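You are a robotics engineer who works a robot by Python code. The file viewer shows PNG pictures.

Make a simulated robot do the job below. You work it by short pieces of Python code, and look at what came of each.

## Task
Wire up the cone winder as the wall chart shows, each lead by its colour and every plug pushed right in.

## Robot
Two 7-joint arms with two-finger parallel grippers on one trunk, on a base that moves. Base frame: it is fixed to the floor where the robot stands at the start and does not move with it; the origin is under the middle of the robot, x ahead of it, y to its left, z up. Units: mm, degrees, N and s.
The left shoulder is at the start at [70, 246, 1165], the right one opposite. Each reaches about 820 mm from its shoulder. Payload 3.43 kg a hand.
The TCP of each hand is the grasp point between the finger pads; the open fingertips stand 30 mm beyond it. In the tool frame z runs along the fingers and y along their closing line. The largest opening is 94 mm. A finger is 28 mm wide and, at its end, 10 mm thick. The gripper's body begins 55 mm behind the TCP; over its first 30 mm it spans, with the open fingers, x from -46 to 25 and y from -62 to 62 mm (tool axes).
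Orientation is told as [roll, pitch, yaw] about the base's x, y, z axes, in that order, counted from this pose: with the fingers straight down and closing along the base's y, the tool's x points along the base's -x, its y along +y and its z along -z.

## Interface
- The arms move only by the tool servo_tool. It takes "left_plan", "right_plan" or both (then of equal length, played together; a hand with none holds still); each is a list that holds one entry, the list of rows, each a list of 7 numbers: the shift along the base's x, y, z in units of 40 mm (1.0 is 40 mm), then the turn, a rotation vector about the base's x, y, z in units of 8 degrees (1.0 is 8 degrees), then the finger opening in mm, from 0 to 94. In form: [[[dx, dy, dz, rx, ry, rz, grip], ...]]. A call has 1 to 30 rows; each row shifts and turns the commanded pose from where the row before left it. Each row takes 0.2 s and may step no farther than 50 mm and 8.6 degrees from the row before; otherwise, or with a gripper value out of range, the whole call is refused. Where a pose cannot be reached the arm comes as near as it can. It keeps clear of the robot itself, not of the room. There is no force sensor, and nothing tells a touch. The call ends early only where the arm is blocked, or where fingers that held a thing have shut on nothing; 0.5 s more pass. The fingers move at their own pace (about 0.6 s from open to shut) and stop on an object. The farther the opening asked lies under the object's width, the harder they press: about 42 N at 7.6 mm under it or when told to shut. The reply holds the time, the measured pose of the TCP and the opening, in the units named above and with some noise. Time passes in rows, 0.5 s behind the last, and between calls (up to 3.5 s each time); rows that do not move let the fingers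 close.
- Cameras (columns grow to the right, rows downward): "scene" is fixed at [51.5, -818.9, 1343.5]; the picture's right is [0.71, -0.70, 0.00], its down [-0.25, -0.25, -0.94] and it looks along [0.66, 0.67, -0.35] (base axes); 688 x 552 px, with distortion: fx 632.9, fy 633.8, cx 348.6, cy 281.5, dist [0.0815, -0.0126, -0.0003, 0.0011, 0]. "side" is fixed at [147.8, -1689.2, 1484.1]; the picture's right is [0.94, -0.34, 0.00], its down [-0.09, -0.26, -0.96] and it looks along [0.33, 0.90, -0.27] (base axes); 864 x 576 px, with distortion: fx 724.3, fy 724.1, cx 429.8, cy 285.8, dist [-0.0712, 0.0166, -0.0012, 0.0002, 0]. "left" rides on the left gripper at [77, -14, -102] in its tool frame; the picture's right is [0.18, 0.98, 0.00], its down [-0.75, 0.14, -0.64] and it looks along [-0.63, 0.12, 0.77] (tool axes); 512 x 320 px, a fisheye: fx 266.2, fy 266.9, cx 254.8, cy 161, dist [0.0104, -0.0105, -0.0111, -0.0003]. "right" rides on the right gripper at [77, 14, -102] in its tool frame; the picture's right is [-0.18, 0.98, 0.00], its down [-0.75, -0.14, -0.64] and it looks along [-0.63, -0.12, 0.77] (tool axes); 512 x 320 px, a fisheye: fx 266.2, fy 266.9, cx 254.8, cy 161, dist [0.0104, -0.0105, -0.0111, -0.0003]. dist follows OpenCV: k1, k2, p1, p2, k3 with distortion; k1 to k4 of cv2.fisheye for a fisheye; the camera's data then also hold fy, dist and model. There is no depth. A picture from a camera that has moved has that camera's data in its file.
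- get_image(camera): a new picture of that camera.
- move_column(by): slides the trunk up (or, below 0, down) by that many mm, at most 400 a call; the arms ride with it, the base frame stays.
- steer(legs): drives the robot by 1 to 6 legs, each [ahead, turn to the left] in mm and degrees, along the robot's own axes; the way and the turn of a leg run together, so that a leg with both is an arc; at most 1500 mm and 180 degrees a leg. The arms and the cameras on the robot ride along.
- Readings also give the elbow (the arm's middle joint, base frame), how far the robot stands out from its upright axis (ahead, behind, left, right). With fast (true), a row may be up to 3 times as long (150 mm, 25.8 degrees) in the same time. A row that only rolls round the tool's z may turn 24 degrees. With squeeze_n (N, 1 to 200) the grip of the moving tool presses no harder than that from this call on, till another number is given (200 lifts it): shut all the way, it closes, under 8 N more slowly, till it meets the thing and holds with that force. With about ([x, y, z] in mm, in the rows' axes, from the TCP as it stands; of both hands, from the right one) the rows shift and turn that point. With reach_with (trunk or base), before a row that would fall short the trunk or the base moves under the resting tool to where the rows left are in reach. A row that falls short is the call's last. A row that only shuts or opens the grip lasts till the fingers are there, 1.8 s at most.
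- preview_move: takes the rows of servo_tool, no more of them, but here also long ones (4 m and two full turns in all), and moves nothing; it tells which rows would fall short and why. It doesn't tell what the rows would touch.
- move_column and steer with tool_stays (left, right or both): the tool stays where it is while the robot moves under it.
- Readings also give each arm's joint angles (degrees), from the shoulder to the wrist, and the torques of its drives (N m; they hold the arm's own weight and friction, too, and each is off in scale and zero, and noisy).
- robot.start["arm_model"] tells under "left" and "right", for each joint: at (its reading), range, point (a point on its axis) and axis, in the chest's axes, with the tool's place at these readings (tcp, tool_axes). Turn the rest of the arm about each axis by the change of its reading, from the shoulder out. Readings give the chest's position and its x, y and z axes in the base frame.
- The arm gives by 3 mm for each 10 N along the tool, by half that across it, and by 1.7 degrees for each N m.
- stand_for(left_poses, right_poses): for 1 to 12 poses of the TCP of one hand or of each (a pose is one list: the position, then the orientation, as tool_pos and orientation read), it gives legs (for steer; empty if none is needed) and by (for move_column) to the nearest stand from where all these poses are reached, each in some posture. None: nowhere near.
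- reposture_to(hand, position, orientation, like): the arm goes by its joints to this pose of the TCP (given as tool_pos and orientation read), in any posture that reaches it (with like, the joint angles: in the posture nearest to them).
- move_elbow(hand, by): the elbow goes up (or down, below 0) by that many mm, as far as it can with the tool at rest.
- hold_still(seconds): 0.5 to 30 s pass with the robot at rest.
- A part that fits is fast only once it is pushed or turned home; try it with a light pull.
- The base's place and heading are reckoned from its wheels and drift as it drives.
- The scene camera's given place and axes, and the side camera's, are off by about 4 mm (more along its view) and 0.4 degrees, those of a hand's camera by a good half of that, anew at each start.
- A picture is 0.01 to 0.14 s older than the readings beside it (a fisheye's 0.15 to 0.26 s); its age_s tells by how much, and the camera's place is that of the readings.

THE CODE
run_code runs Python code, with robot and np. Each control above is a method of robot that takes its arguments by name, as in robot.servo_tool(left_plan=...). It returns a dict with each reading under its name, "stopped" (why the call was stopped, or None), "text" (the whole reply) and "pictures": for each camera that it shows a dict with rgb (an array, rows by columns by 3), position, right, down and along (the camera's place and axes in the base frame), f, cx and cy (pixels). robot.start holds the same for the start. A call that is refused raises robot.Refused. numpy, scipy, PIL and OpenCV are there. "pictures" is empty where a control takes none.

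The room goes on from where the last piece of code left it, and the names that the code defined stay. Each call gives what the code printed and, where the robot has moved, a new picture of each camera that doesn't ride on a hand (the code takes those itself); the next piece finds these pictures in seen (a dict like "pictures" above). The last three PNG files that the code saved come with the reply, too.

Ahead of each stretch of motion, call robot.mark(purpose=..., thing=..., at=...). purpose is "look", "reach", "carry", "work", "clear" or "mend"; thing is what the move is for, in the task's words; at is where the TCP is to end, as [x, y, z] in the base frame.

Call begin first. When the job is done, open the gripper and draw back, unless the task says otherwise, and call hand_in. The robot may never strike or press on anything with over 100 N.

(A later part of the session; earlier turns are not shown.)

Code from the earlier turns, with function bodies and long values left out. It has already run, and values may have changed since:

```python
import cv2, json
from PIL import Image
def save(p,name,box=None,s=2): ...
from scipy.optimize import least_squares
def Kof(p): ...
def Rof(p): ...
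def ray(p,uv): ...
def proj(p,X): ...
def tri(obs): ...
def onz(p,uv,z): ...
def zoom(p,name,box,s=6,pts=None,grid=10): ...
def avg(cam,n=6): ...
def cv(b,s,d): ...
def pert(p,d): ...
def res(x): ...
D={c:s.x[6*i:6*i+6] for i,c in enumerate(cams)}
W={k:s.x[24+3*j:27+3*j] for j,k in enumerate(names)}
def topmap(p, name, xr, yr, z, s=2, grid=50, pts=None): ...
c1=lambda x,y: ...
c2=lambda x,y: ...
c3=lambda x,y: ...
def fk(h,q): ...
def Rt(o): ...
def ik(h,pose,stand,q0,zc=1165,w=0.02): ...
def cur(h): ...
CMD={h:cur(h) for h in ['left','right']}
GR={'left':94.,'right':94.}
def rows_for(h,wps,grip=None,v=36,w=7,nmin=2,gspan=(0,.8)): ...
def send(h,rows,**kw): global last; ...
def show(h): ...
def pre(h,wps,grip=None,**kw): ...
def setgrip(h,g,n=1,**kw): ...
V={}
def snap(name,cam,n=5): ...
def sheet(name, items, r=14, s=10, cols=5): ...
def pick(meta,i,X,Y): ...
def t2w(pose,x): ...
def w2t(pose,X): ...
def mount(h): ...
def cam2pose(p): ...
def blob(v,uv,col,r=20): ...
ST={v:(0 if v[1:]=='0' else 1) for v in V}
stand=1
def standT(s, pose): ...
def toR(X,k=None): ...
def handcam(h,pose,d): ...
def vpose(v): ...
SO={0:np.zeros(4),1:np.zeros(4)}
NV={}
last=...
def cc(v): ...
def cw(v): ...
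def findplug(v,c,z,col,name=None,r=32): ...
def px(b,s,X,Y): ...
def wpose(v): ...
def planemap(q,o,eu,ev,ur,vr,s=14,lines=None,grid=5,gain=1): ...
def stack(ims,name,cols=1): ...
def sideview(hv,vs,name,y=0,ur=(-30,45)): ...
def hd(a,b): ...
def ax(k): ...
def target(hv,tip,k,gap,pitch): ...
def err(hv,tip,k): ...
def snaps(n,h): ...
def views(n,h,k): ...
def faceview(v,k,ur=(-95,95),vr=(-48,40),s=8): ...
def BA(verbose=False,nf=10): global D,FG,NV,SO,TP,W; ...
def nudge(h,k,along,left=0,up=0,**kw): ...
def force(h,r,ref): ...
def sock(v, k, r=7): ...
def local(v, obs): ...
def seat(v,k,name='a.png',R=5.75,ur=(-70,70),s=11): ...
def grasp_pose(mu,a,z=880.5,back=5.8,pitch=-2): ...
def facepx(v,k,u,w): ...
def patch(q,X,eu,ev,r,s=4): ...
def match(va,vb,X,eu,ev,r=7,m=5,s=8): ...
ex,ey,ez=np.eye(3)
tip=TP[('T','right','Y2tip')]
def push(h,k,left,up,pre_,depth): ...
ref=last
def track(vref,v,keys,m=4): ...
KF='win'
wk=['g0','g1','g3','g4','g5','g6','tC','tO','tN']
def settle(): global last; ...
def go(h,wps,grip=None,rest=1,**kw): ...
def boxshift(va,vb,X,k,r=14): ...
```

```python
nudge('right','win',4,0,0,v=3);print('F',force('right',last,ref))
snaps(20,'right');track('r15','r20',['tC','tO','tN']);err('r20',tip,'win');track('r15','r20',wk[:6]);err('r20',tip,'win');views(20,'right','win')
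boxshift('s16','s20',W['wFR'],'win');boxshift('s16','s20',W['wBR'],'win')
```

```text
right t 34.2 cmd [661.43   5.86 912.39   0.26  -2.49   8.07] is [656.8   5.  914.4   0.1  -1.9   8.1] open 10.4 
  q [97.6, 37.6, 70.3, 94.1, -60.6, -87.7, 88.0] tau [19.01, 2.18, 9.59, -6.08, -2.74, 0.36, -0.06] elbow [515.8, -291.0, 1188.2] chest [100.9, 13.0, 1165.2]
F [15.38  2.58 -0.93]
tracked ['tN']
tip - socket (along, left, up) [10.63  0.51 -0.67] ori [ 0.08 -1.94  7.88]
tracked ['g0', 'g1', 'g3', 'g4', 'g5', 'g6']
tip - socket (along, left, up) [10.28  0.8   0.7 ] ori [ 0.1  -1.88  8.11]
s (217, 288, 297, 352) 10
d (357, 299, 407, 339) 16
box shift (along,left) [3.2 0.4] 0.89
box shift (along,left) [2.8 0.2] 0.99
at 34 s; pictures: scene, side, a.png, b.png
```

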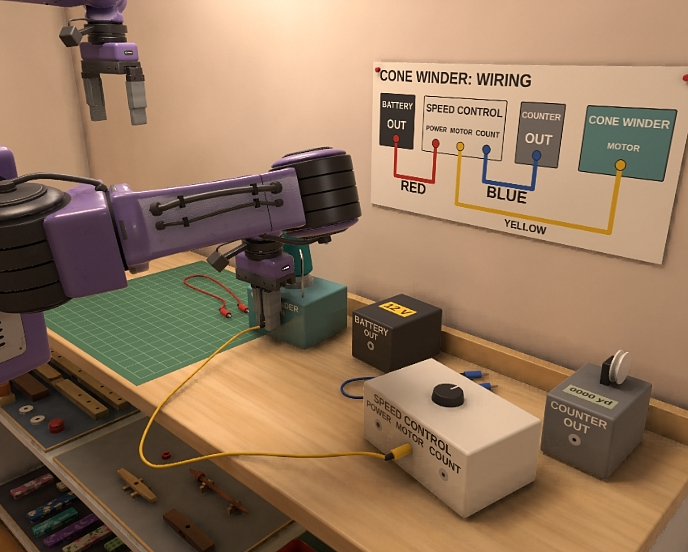

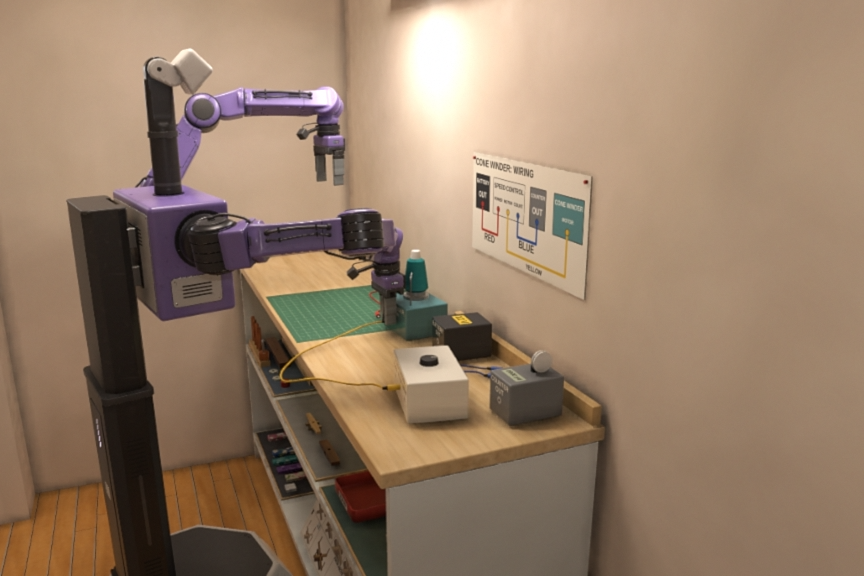

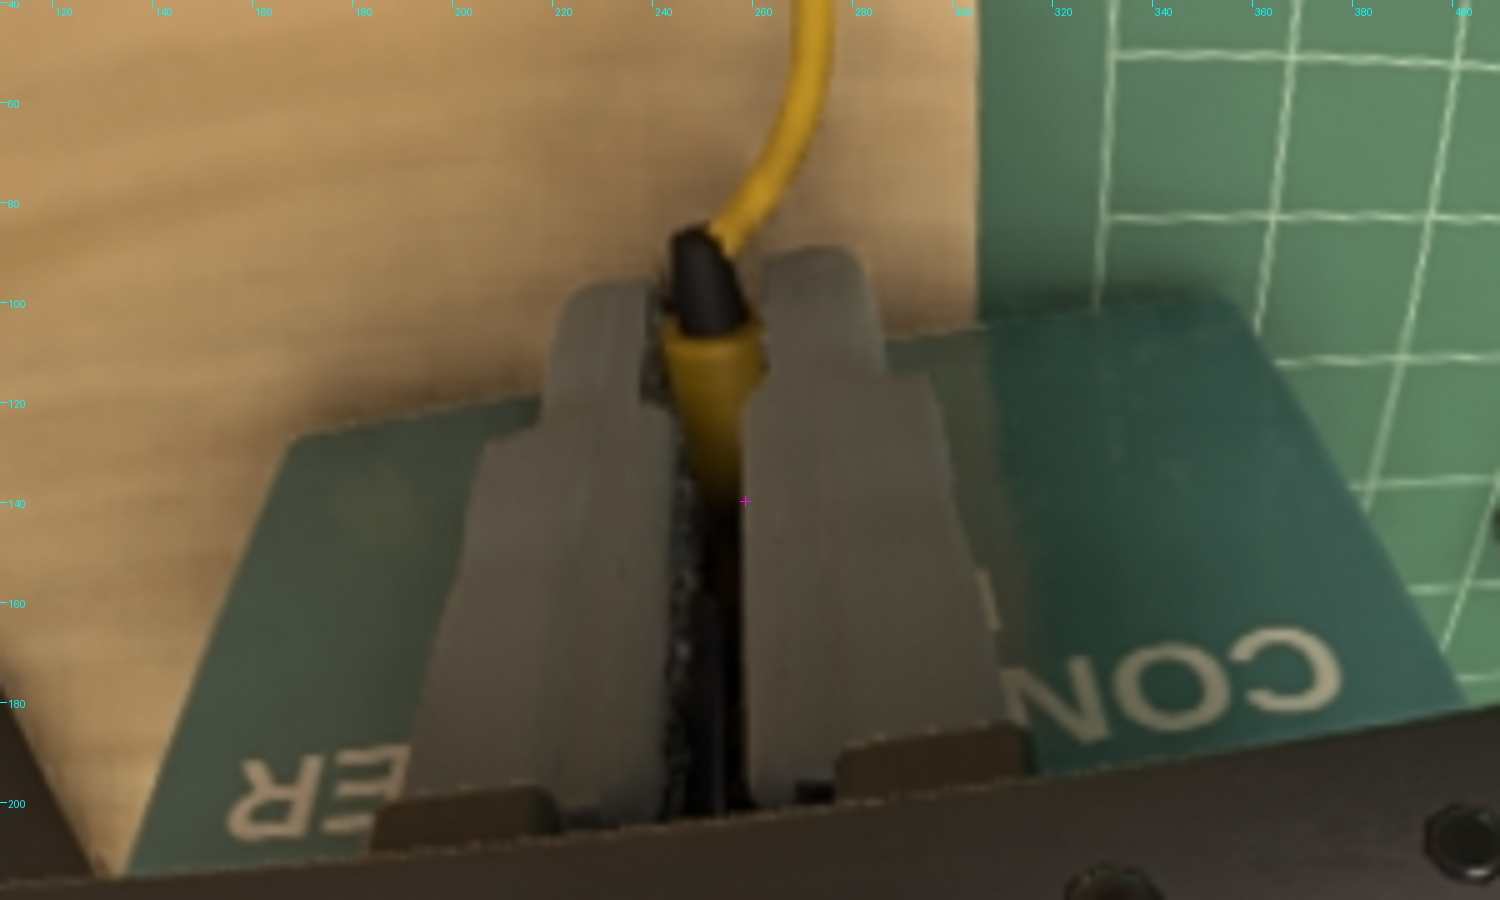

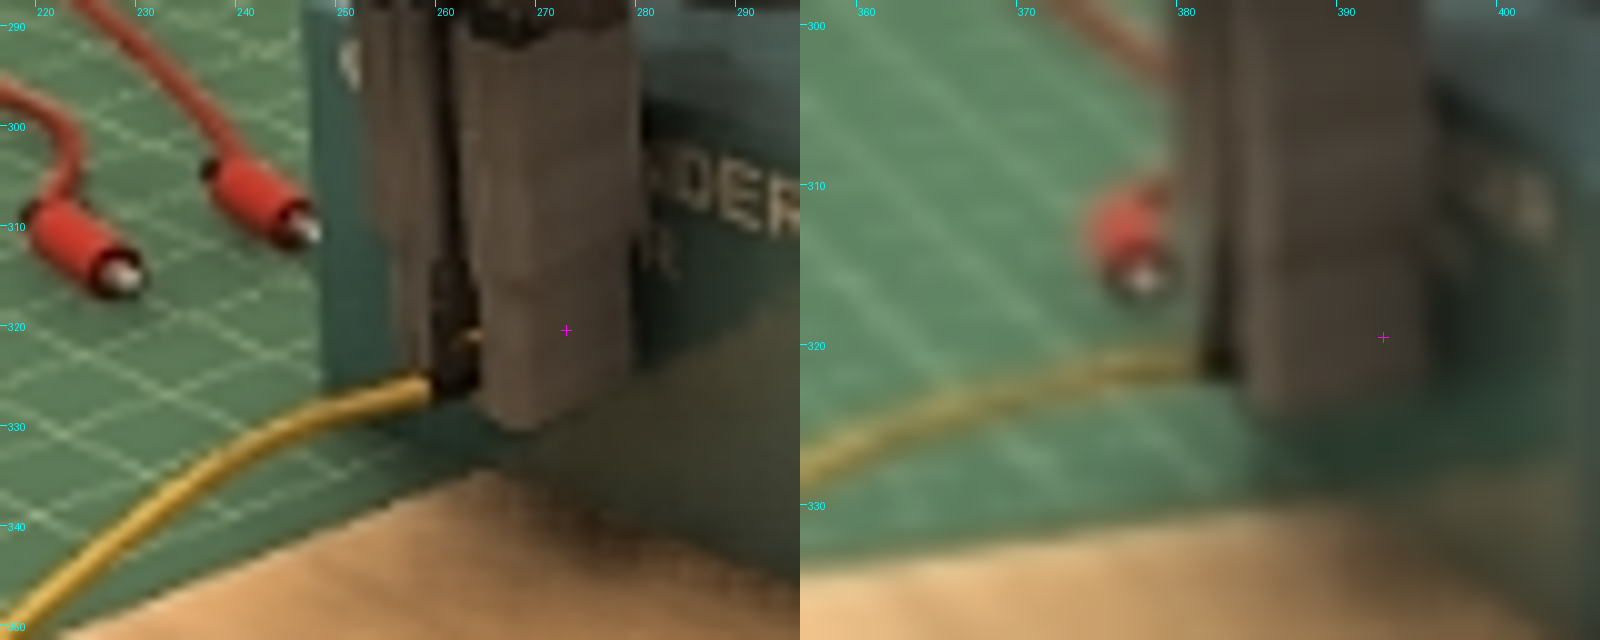

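```python
robot.mark(purpose='work',thing='light pull on the yellow plug in the winder',at=[655,5,914])
nudge('right','win',-9.5,0,0,v=5);print('F',force('right',last,ref))
snaps(21,'right')
def imshift(va,vb,box,m=8):
    f=lambda v,b:cv2.resize(V[v]['rgb'].astype(np.float32).sum(2)[b[1]:b[3],b[0]:b[2]],None,fx=8,fy=8,interpolation=cv2.INTER_CUBIC)
    c=cv2.matchTemplate(f(vb,(box[0]-m,box[1]-m,box[2]+m,box[3]+m)),f(va,box),cv2.TM_CCOEFF_NORMED);_,mx,_,l=cv2.minMaxLoc(c);print('shift px',va,vb,np.array(l)/8-m,round(mx,2))
imshift('r19','r20',(330,162,380,184));imshift('r20','r21',(330,162,380,184))
```

```text
right t 35.3 cmd [652.01   4.62 912.39   0.26  -2.49   8.07] is [656.3   4.9 914.1   0.2  -2.9   8.1] open 10.4 
  q [98.4, 38.4, 69.8, 96.2, -62.0, -86.9, 89.3] tau [13.86, -0.89, 7.19, 0.79, 0.46, 0.26, -0.01] elbow [514.7, -291.5, 1187.9] chest [104.6, 13.3, 1165.0]
F [-2.53  0.26 -1.51]
shift px r19 r20 [ 0.12 -0.38] 0.99
shift px r20 r21 [-0.12  0.88] 0.99
at 35 s; pictures: scene, side
```

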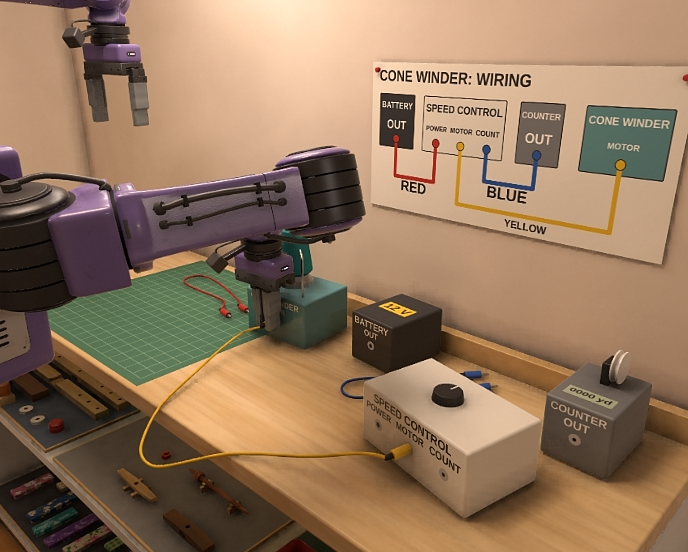

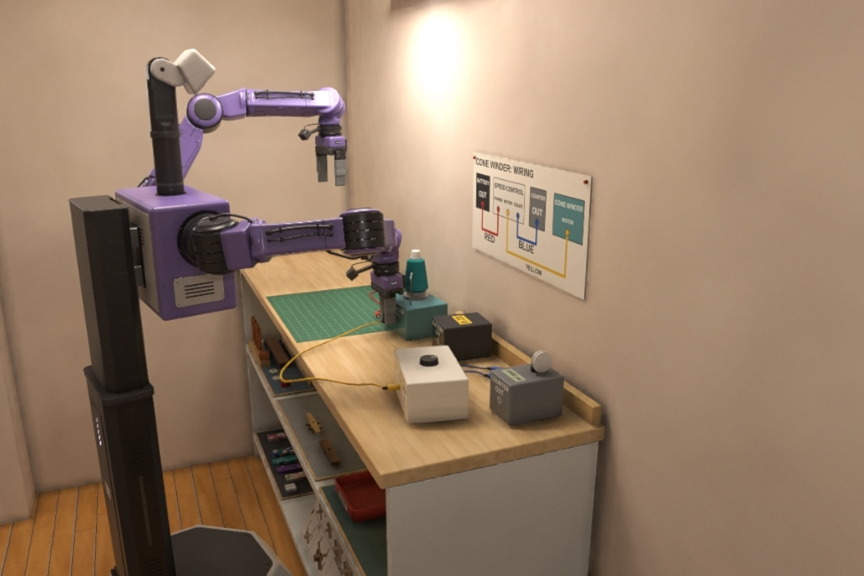

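```python
robot.mark(purpose='clear',thing='yellow plug in the winder',at=[630,0,970])
setgrip('right',32,2)
snaps(22,'right');views(22,'right','win')
# pose against the winder's own lettering (box frame), with the box's slide taken out
NV['r22']=np.r_[-ax('win')[0]*3.5,0,0,0]
def facetrack(vref,v,k,uws,r=5,m=4,slide=0):
    h=V[v]['cam'];vp=vpose(v);n0=np.r_[-ax(k)[0]*slide,0,0,0];NV[v]=n0
    for it in range(2):
        obs=[]
        for u,w in uws:
            X=W[k]-ax(k)[1]*u+[0,0,-w];a,b,d,mx=match(vref,v,X,ax(k)[1],ez,r=r,m=m)
            if mx>.8: obs.append((X,b))
        def f(n):
            q=handcam(h,standT(SO[ST.get(v,stand)],vp+n),D[h])
            return np.r_[(n-n0)/[2,1.5,.9,.18,.18,.4],np.concatenate([(proj(q,X)-uv)/.3 for X,uv in obs])]
        s=least_squares(f,n0,loss='soft_l1');NV[v]=s.x
    print('face points',len(obs),'cost',round(s.cost,1),NV[v])
facetrack('r15','r22','win',[(-52,-35),(-9,-20),(0,-20),(6,-20),(-6,-34),(0,-34)],slide=2.8)
seat('r22','win','c.png')
```

```text
right t 36.1 cmd [652.01   4.62 912.39   0.26  -2.49   8.07] is [654.3   5.  912.1   0.2  -2.9   8. ] open 31.5 
  q [98.3, 38.4, 69.7, 96.4, -62.3, -86.7, 89.4] tau [15.07, 0.13, 8.08, -0.69, -0.04, 0.09, -0.03] elbow [512.5, -295.1, 1186.4] chest [104.1, 13.2, 1165.0]
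s (217, 288, 297, 352) 10
d (357, 299, 407, 339) 16
face points 3 cost 3.9 [-4.65 -1.02 -0.2  -0.07 -0.03  0.12]
at 36 s; pictures: scene, side, a.png, b.png, c.png
```

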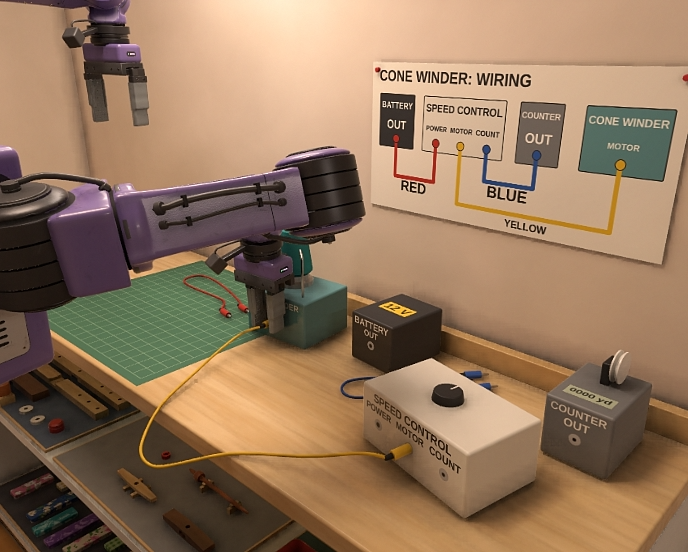

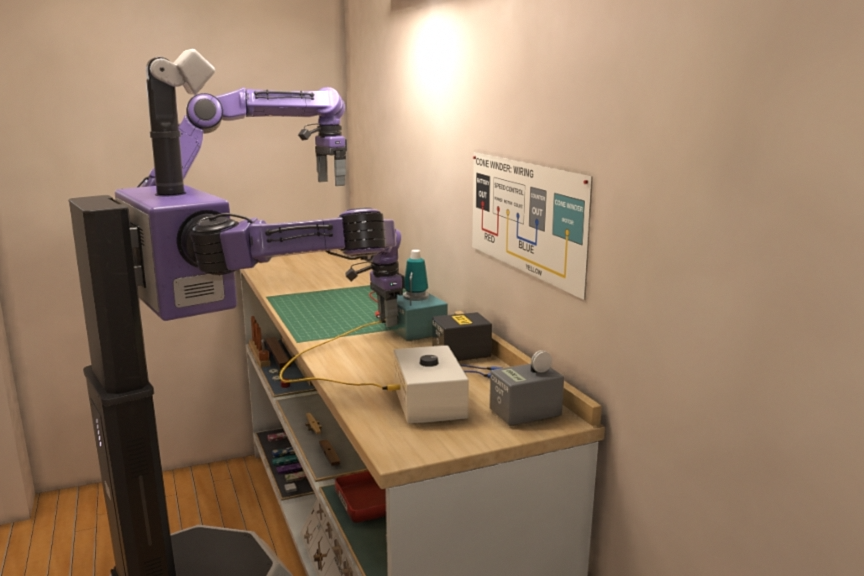

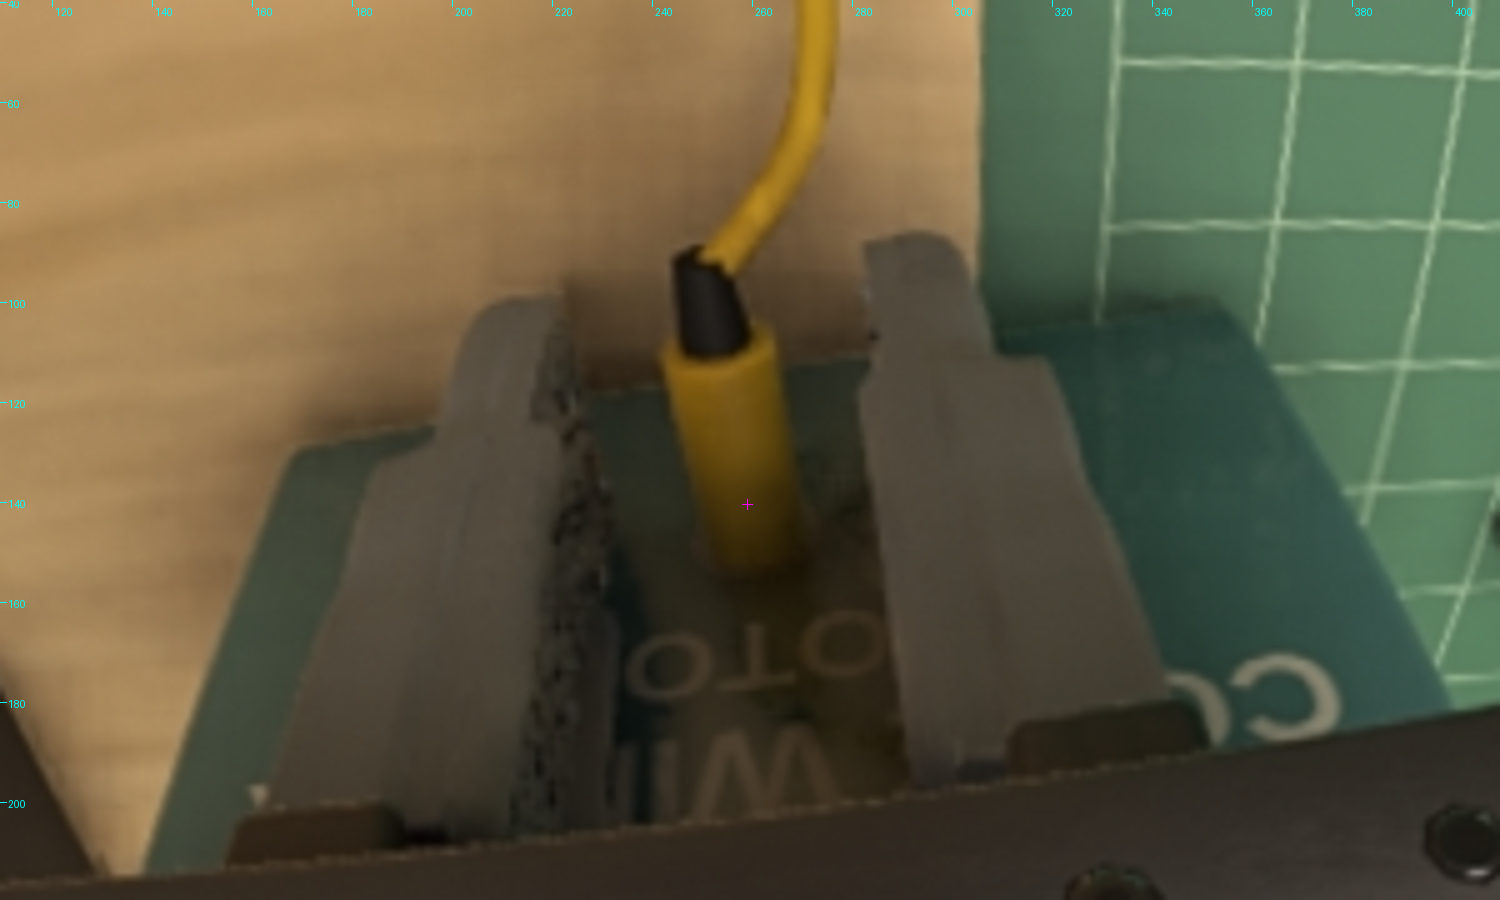

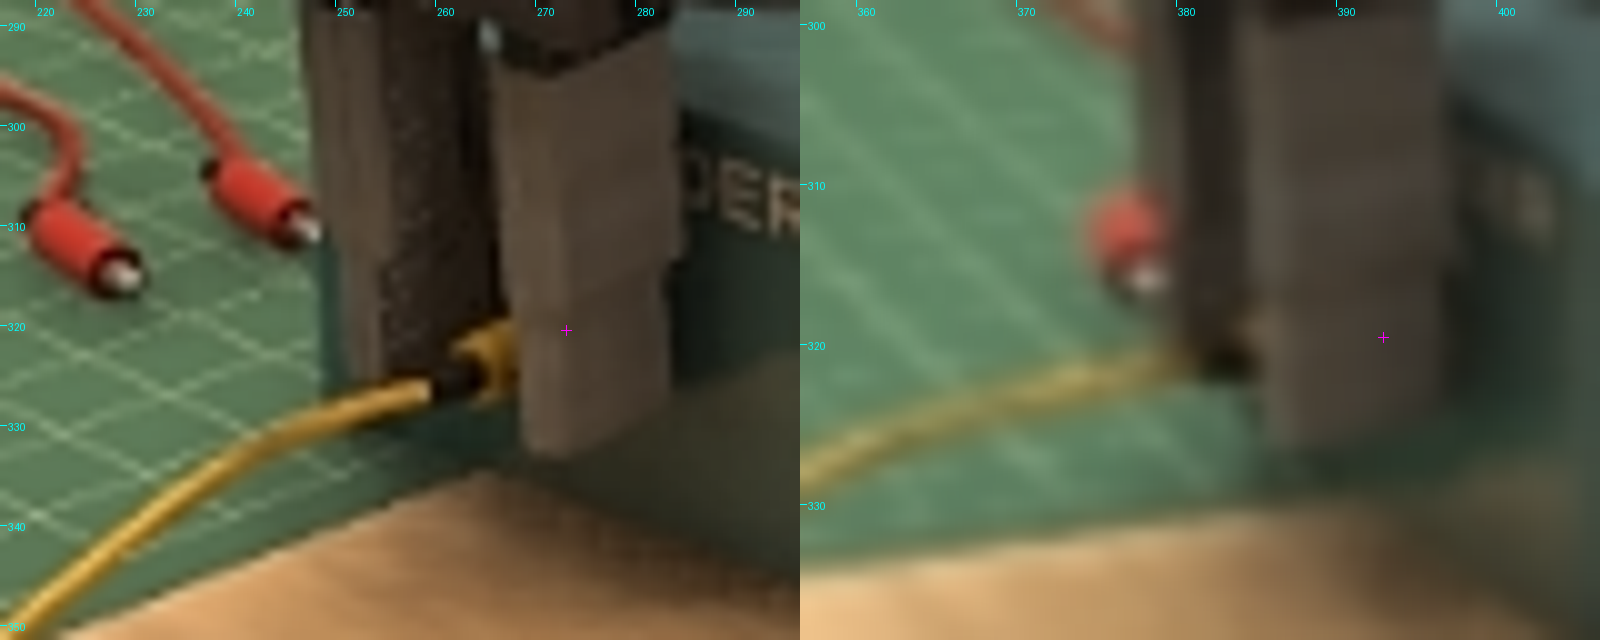

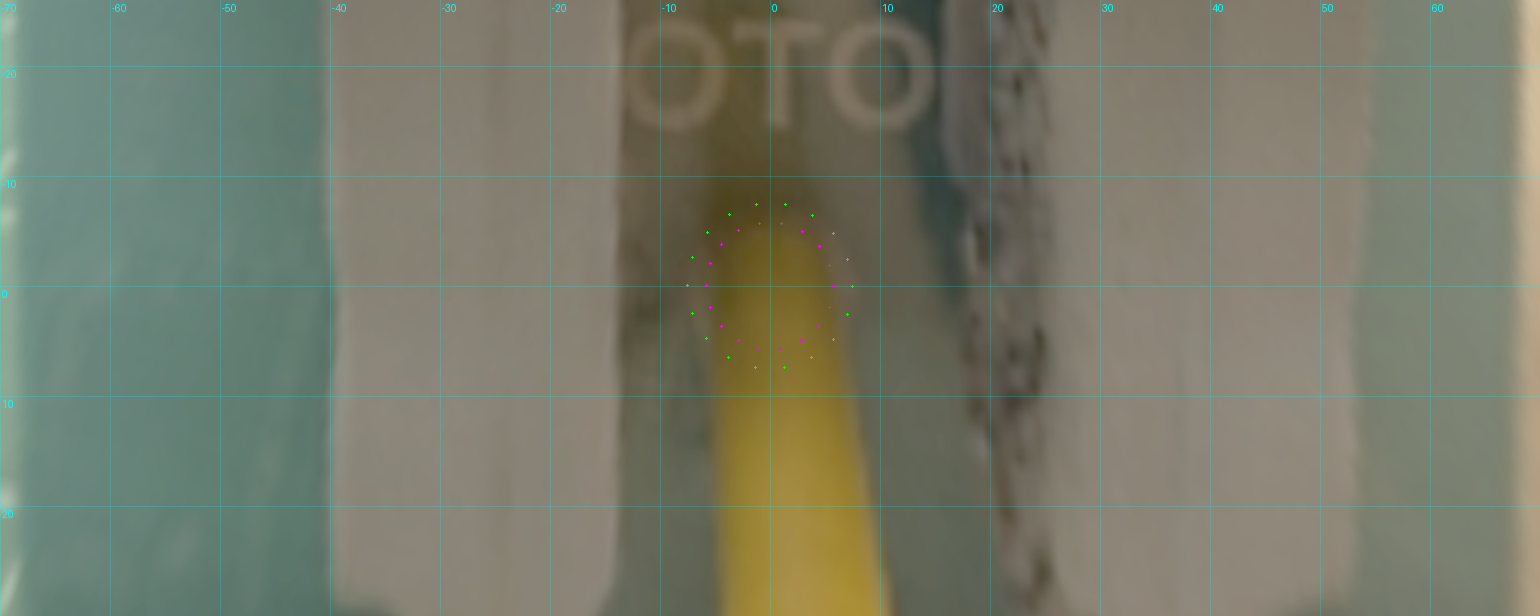

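```python
def enh(v,box,s=11,g=2.2):
    a=V[v]['rgb'][box[1]:box[3],box[0]:box[2]].astype(np.float32);a=cv2.resize(a,None,fx=s,fy=s,interpolation=cv2.INTER_CUBIC)
    return Image.fromarray(np.clip(a*g,0,255).astype(np.uint8))
stack([enh('r11',(225,82,295,182)),enh('r22',(225,82,295,182))],'a.png',2)
```

```text
at 36 s; pictures: a.png
```

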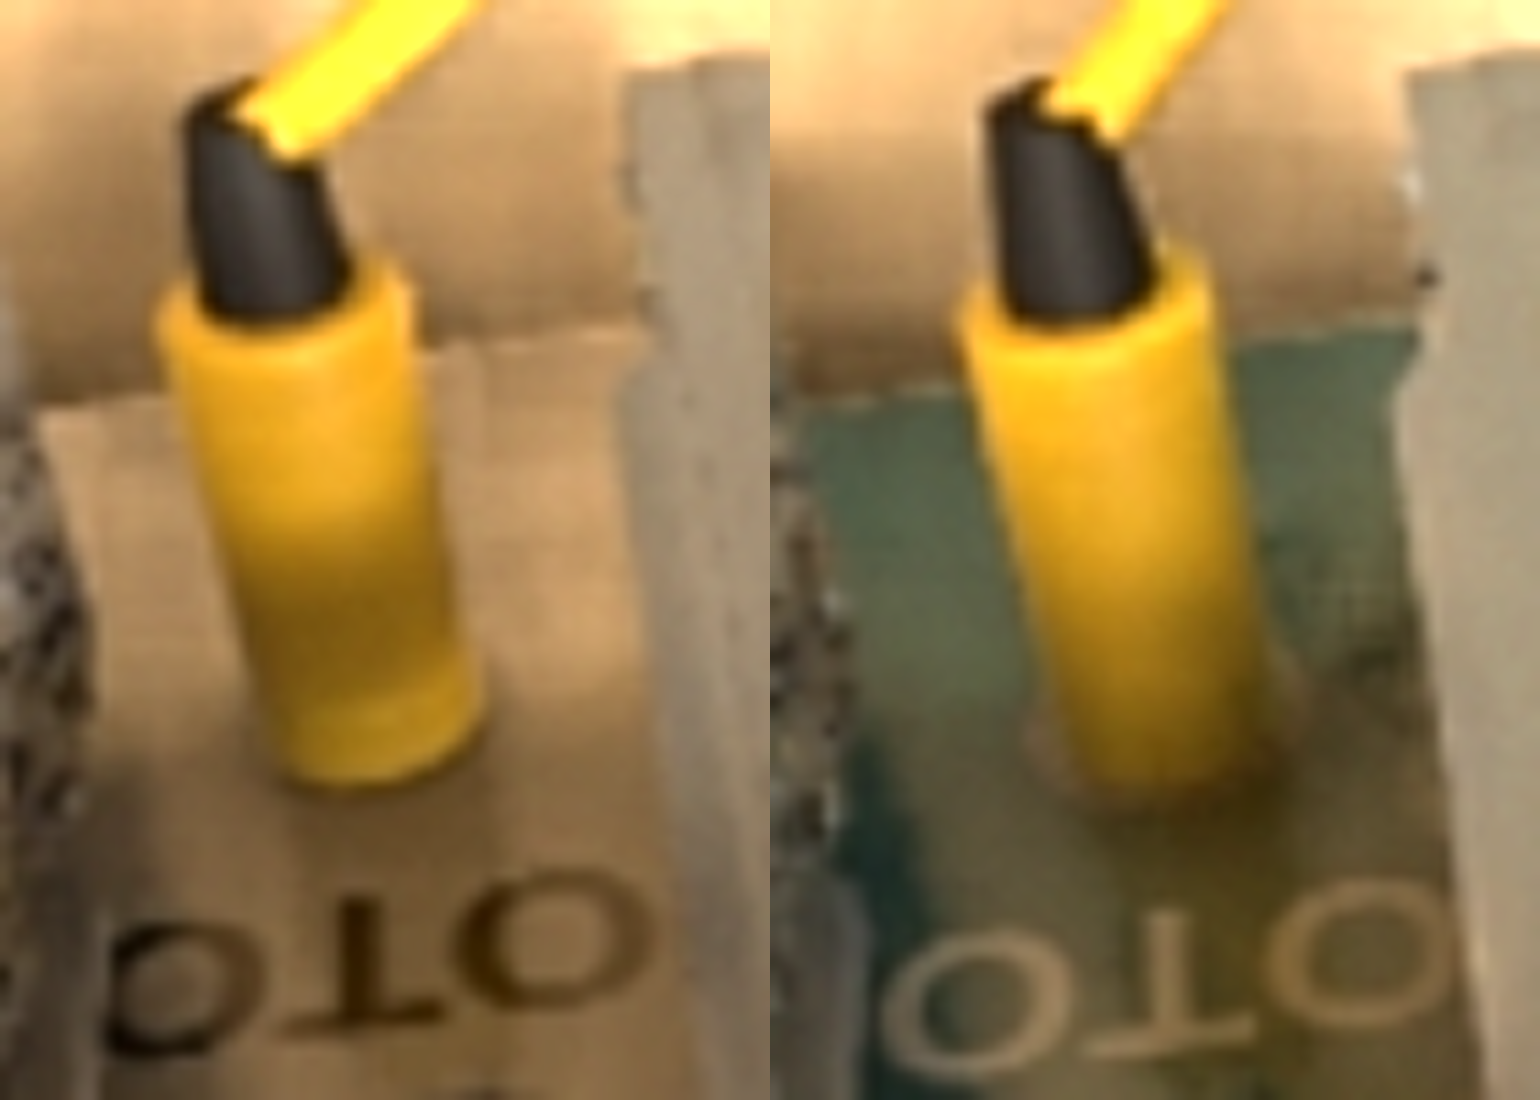

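```python
robot.mark(purpose='work',thing='press the yellow plug home in the winder',at=[653,5,913])
nudge('right','win',-2,0,.6,grip=20,rest=0)
setgrip('right',0,2);ref=last
snaps(23,'right')
nudge('right','win',10,0,0,v=4);print('F',force('right',last,ref))
snaps(24,'right');views(24,'right','win')
imshift('r23','r24',(330,166,380,184));imshift('r23','r24',(243,98,261,116),4)
boxshift('s16','s24',W['wBR'],'win')
```

```text
right t 36.9 cmd [650.03   4.36 912.99   0.26  -2.49   8.07] is [650.7   4.  912.3   0.2  -2.9   8. ] open 20.6 
  q [98.5, 38.5, 69.6, 96.8, -62.2, -86.7, 89.7] tau [15.89, 0.49, 8.2, -0.21, 0.11, -0.05, -0.01] elbow [513.2, -296.2, 1190.3] chest [105.1, 13.2, 1165.0]
right t 37.6 cmd [650.03   4.36 912.99   0.26  -2.49   8.07] is [650.8   3.9 912.3   0.2  -2.9   8. ] open 10.6 
  q [98.5, 38.5, 69.6, 96.8, -62.2, -86.7, 89.7] tau [15.54, 0.05, 8.32, -0.65, -0.05, 0.09, -0.02] elbow [512.2, -294.3, 1190.9] chest [105.1, 13.2, 1165.0]
right t 39.1 cmd [659.95   5.66 912.99   0.26  -2.49   8.07] is [655.6   4.6 913.3   0.1  -1.9   8.1] open 10.6 
  q [98.3, 37.6, 69.6, 94.4, -60.6, -87.2, 88.0] tau [18.86, 1.58, 9.92, -4.53, -2.0, 0.37, -0.04] elbow [515.3, -291.0, 1191.8] chest [102.9, 13.3, 1164.7]
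F [11.18  2.57  0.04]
s (217, 288, 297, 352) 10
d (357, 299, 407, 339) 16
shift px r23 r24 [ 0.25 -1.12] 1.0
shift px r23 r24 [-0.12  0.12] 0.97
box shift (along,left) [7.2 0. ] 0.99
at 39 s; pictures: scene, side, a.png, b.png
```

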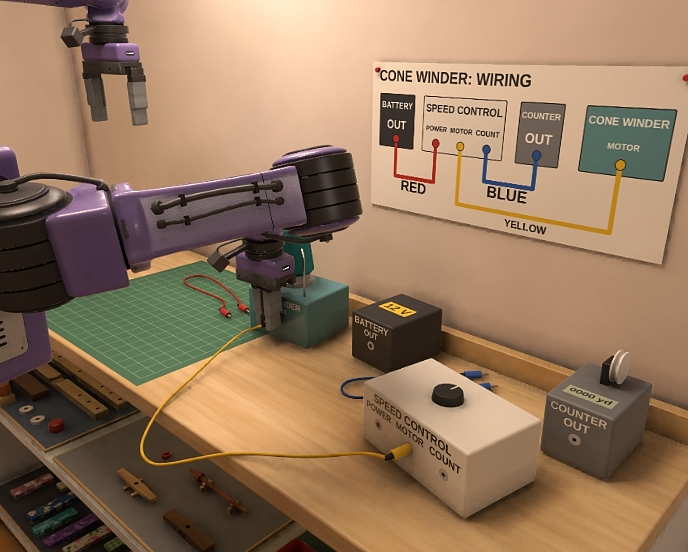

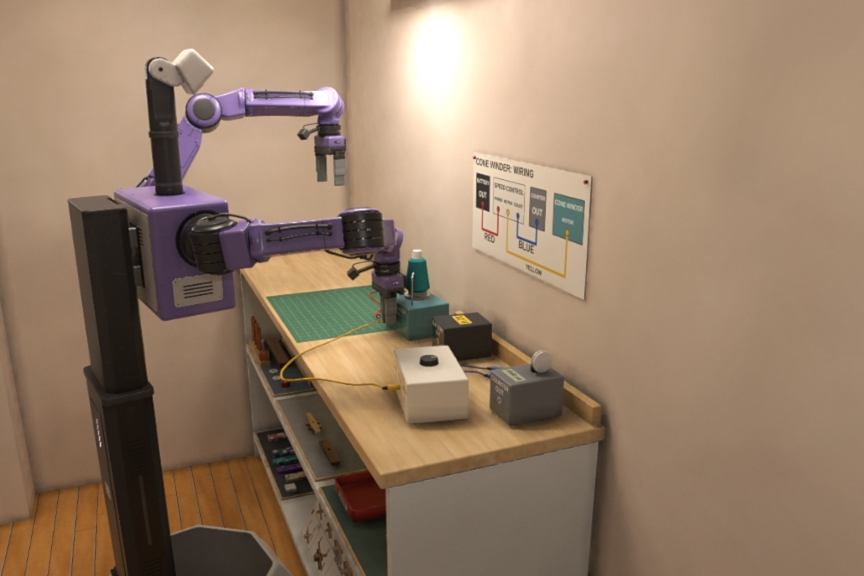

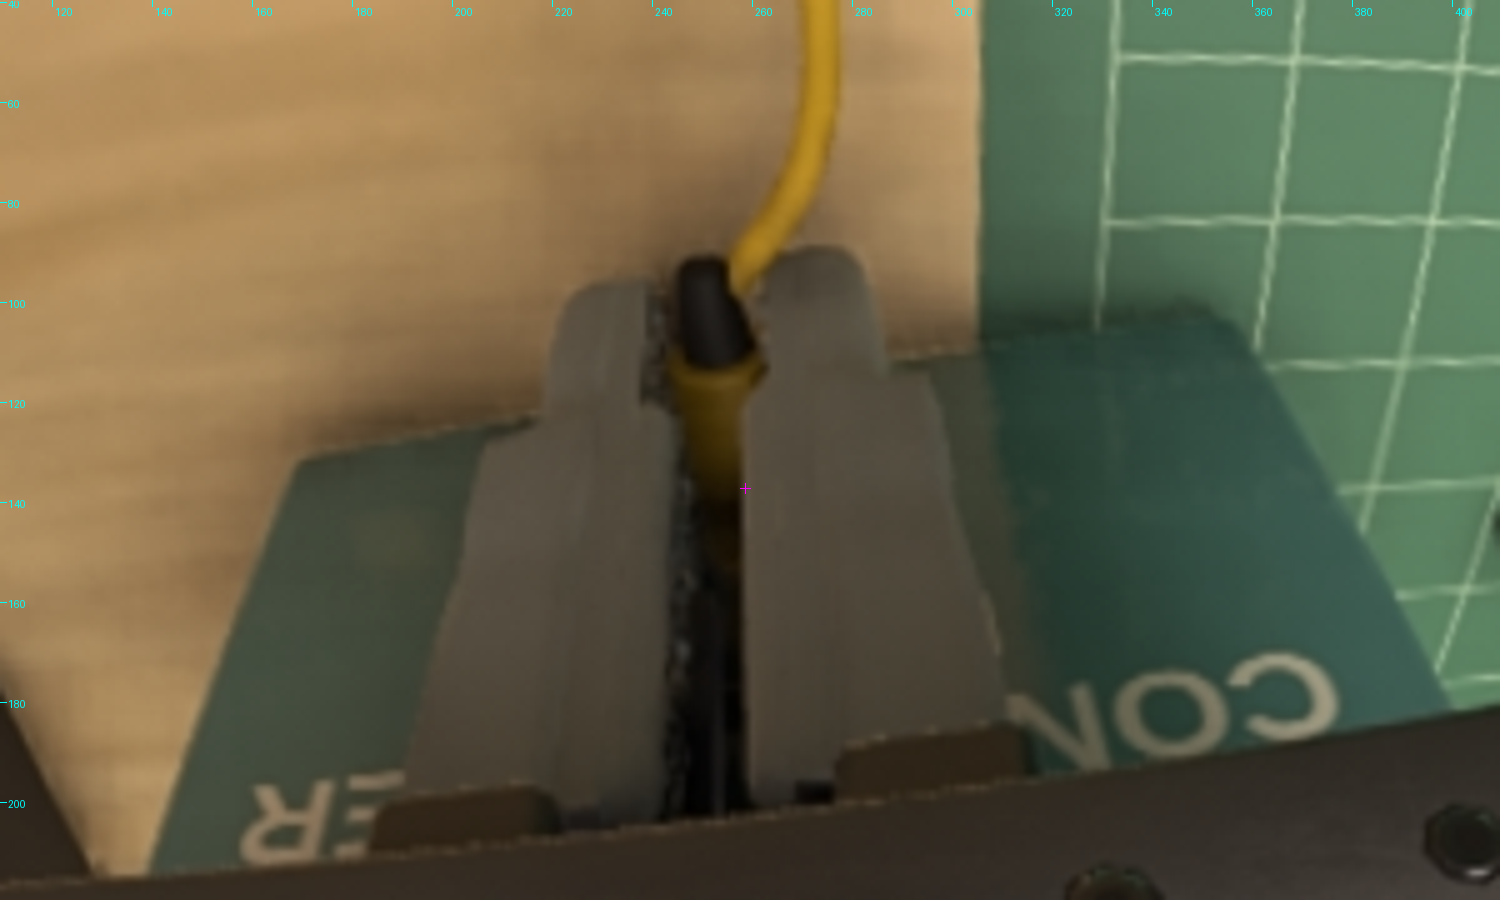

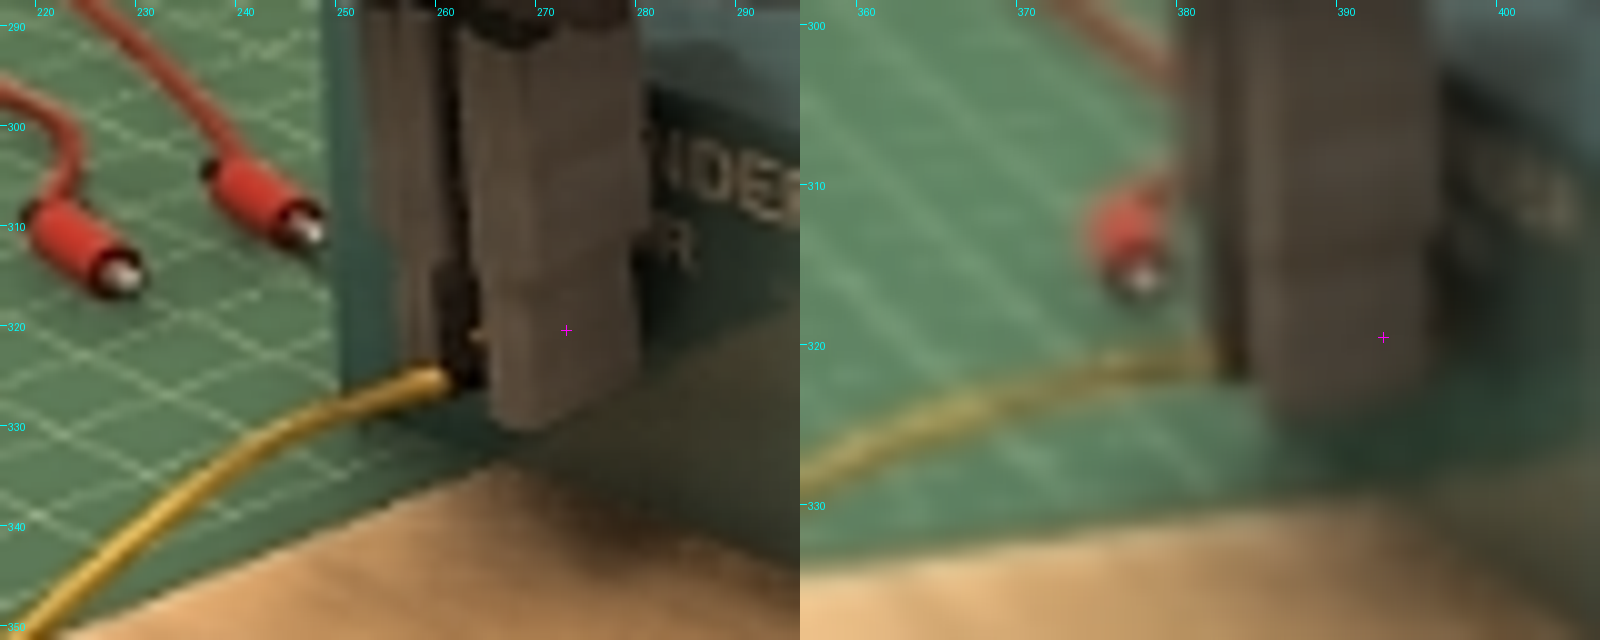

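```python
nudge('right','win',-5.8,0,0,v=5,rest=0);print('F',force('right',last,ref))
robot.mark(purpose='clear',thing='yellow plug in the winder',at=[630,-20,975])
setgrip('right',32,2)
snaps(25,'right')
stack([enh('r22',(225,82,295,182)),enh('r25',(225,82,295,182))],'a.png',2)
imshift('r22','r25',(238,162,285,180));imshift('r22','r25',(243,100,264,118))
```

```text
right t 40.1 cmd [654.2    4.91 912.99   0.26  -2.49   8.07] is [655.4   4.5 913.    0.2  -2.5   8.2] open 10.6 
  q [98.6, 38.1, 69.3, 95.5, -61.5, -86.6, 88.7] tau [15.32, 0.47, 8.55, -1.22, -0.22, 0.13, -0.09] elbow [513.5, -289.2, 1189.0] chest [104.8, 13.0, 1165.6]
F [ 1.24  0.37 -0.49]
right t 40.9 cmd [654.2    4.91 912.99   0.26  -2.49   8.07] is [655.4   4.2 912.9   0.2  -2.5   8.1] open 31.8 
  q [98.6, 38.1, 69.3, 95.5, -61.5, -86.6, 88.7] tau [15.55, -0.12, 8.24, -0.49, 0.02, 0.07, 0.0] elbow [513.5, -289.2, 1189.0] chest [104.9, 13.0, 1165.6]
shift px r22 r25 [1.12 0.75] 0.92
shift px r22 r25 [1.38 1.38] 0.99
at 41 s; pictures: scene, side, a.png
```

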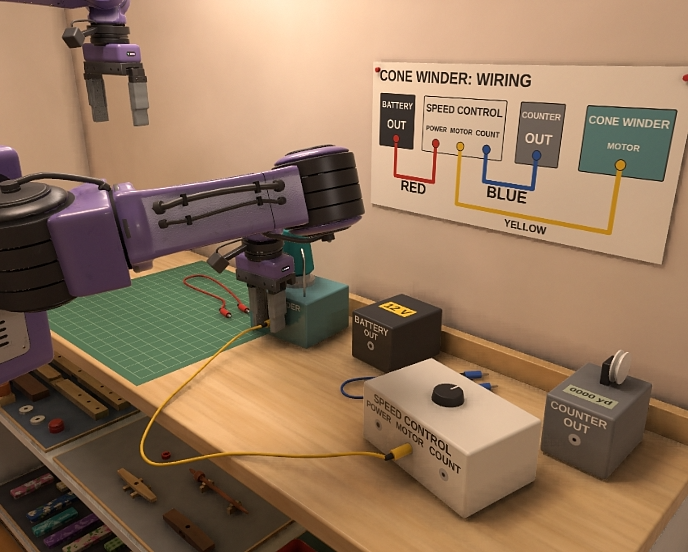

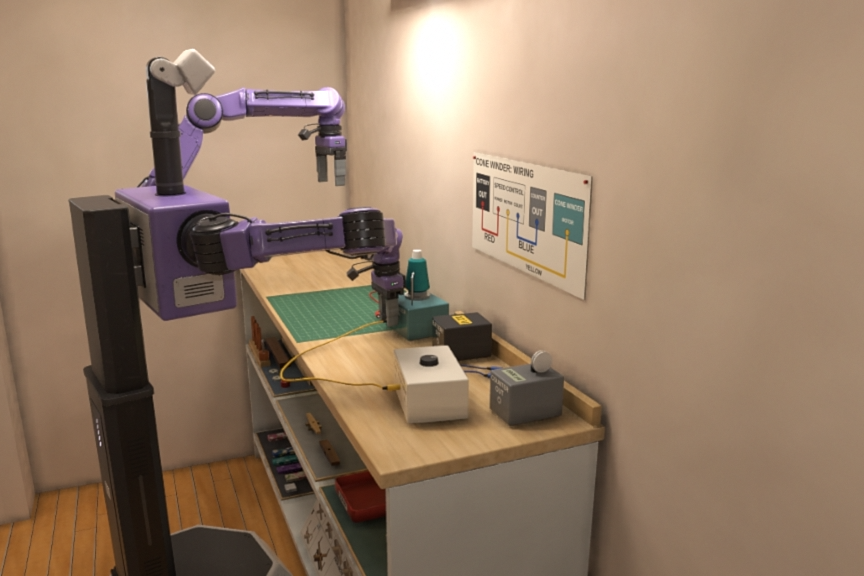

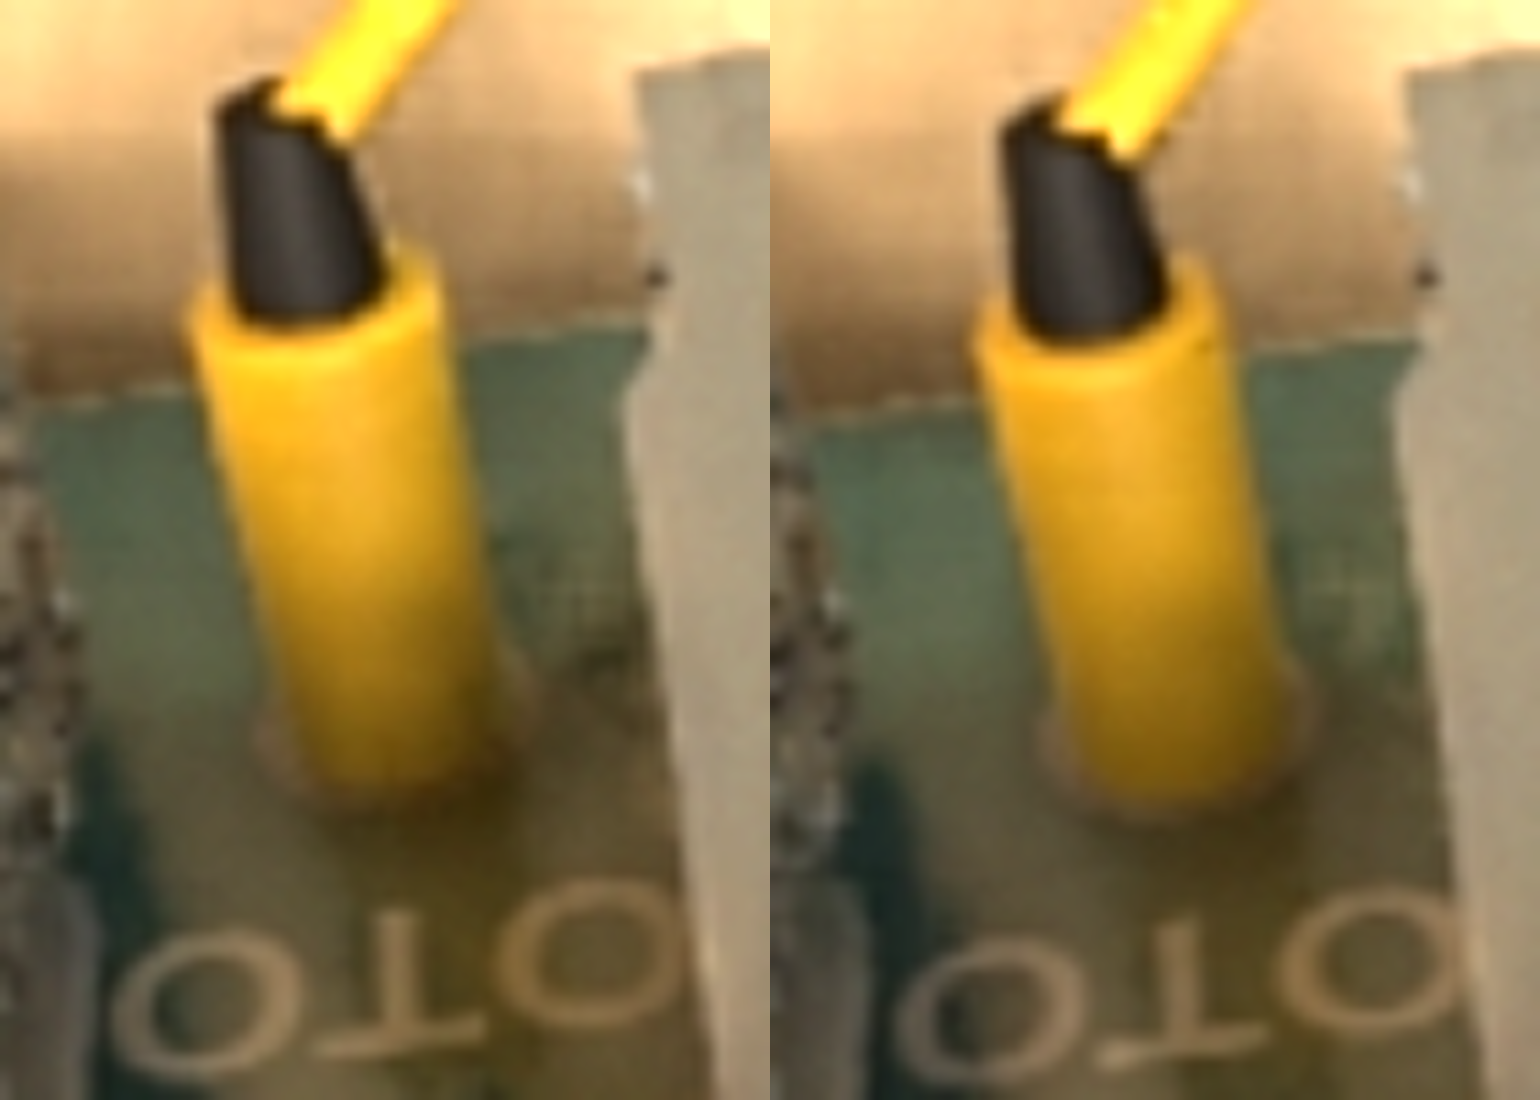

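```python
w1=[[644,3,948,0,-2.5,7],[622,-55,985,0,-2.5,0],[670,-230,1005,0,-2.5,-22],[765,-327,985,0,-2.5,-39],[785,-343,935,0,-2.5,-42]]
pre('right',w1,30)
robot.mark(purpose='reach',thing='blue lead, first plug',at=[788,-344,880])
go('right',w1,30)
snaps(26,'right');zoom(V['r26'],'a.png',(0,0,512,320),3,grid=20)
mu,a=findplug('r26',(792,-348),855,'B','b.png');findplug('r26',(814,-315),855,'B')
```

```text
16 every row is in reach
right t 44.7 cmd [ 785.  -343.   935.     0.    -2.5  -42. ] is [ 786.3 -344.   934.9   -0.1   -2.4  -41.8] open 31.8 
  q [101.3, 61.7, 64.5, 63.7, -52.7, -92.3, 84.8] tau [14.63, -1.73, 6.94, -1.48, -0.05, 0.12, 0.01] elbow [454.6, -398.0, 1181.5] chest [105.0, 12.9, 1165.7]
plug [ 790.57 -345.74] heading -35.006264356028964 len 29.9437336493584 wid 11.526509665517272
plug [ 813.24 -313.71] heading -34.609491437669284 len 29.350820877075794 wid 11.466499182143107
at 45 s; pictures: scene, side, a.png, b.png
```

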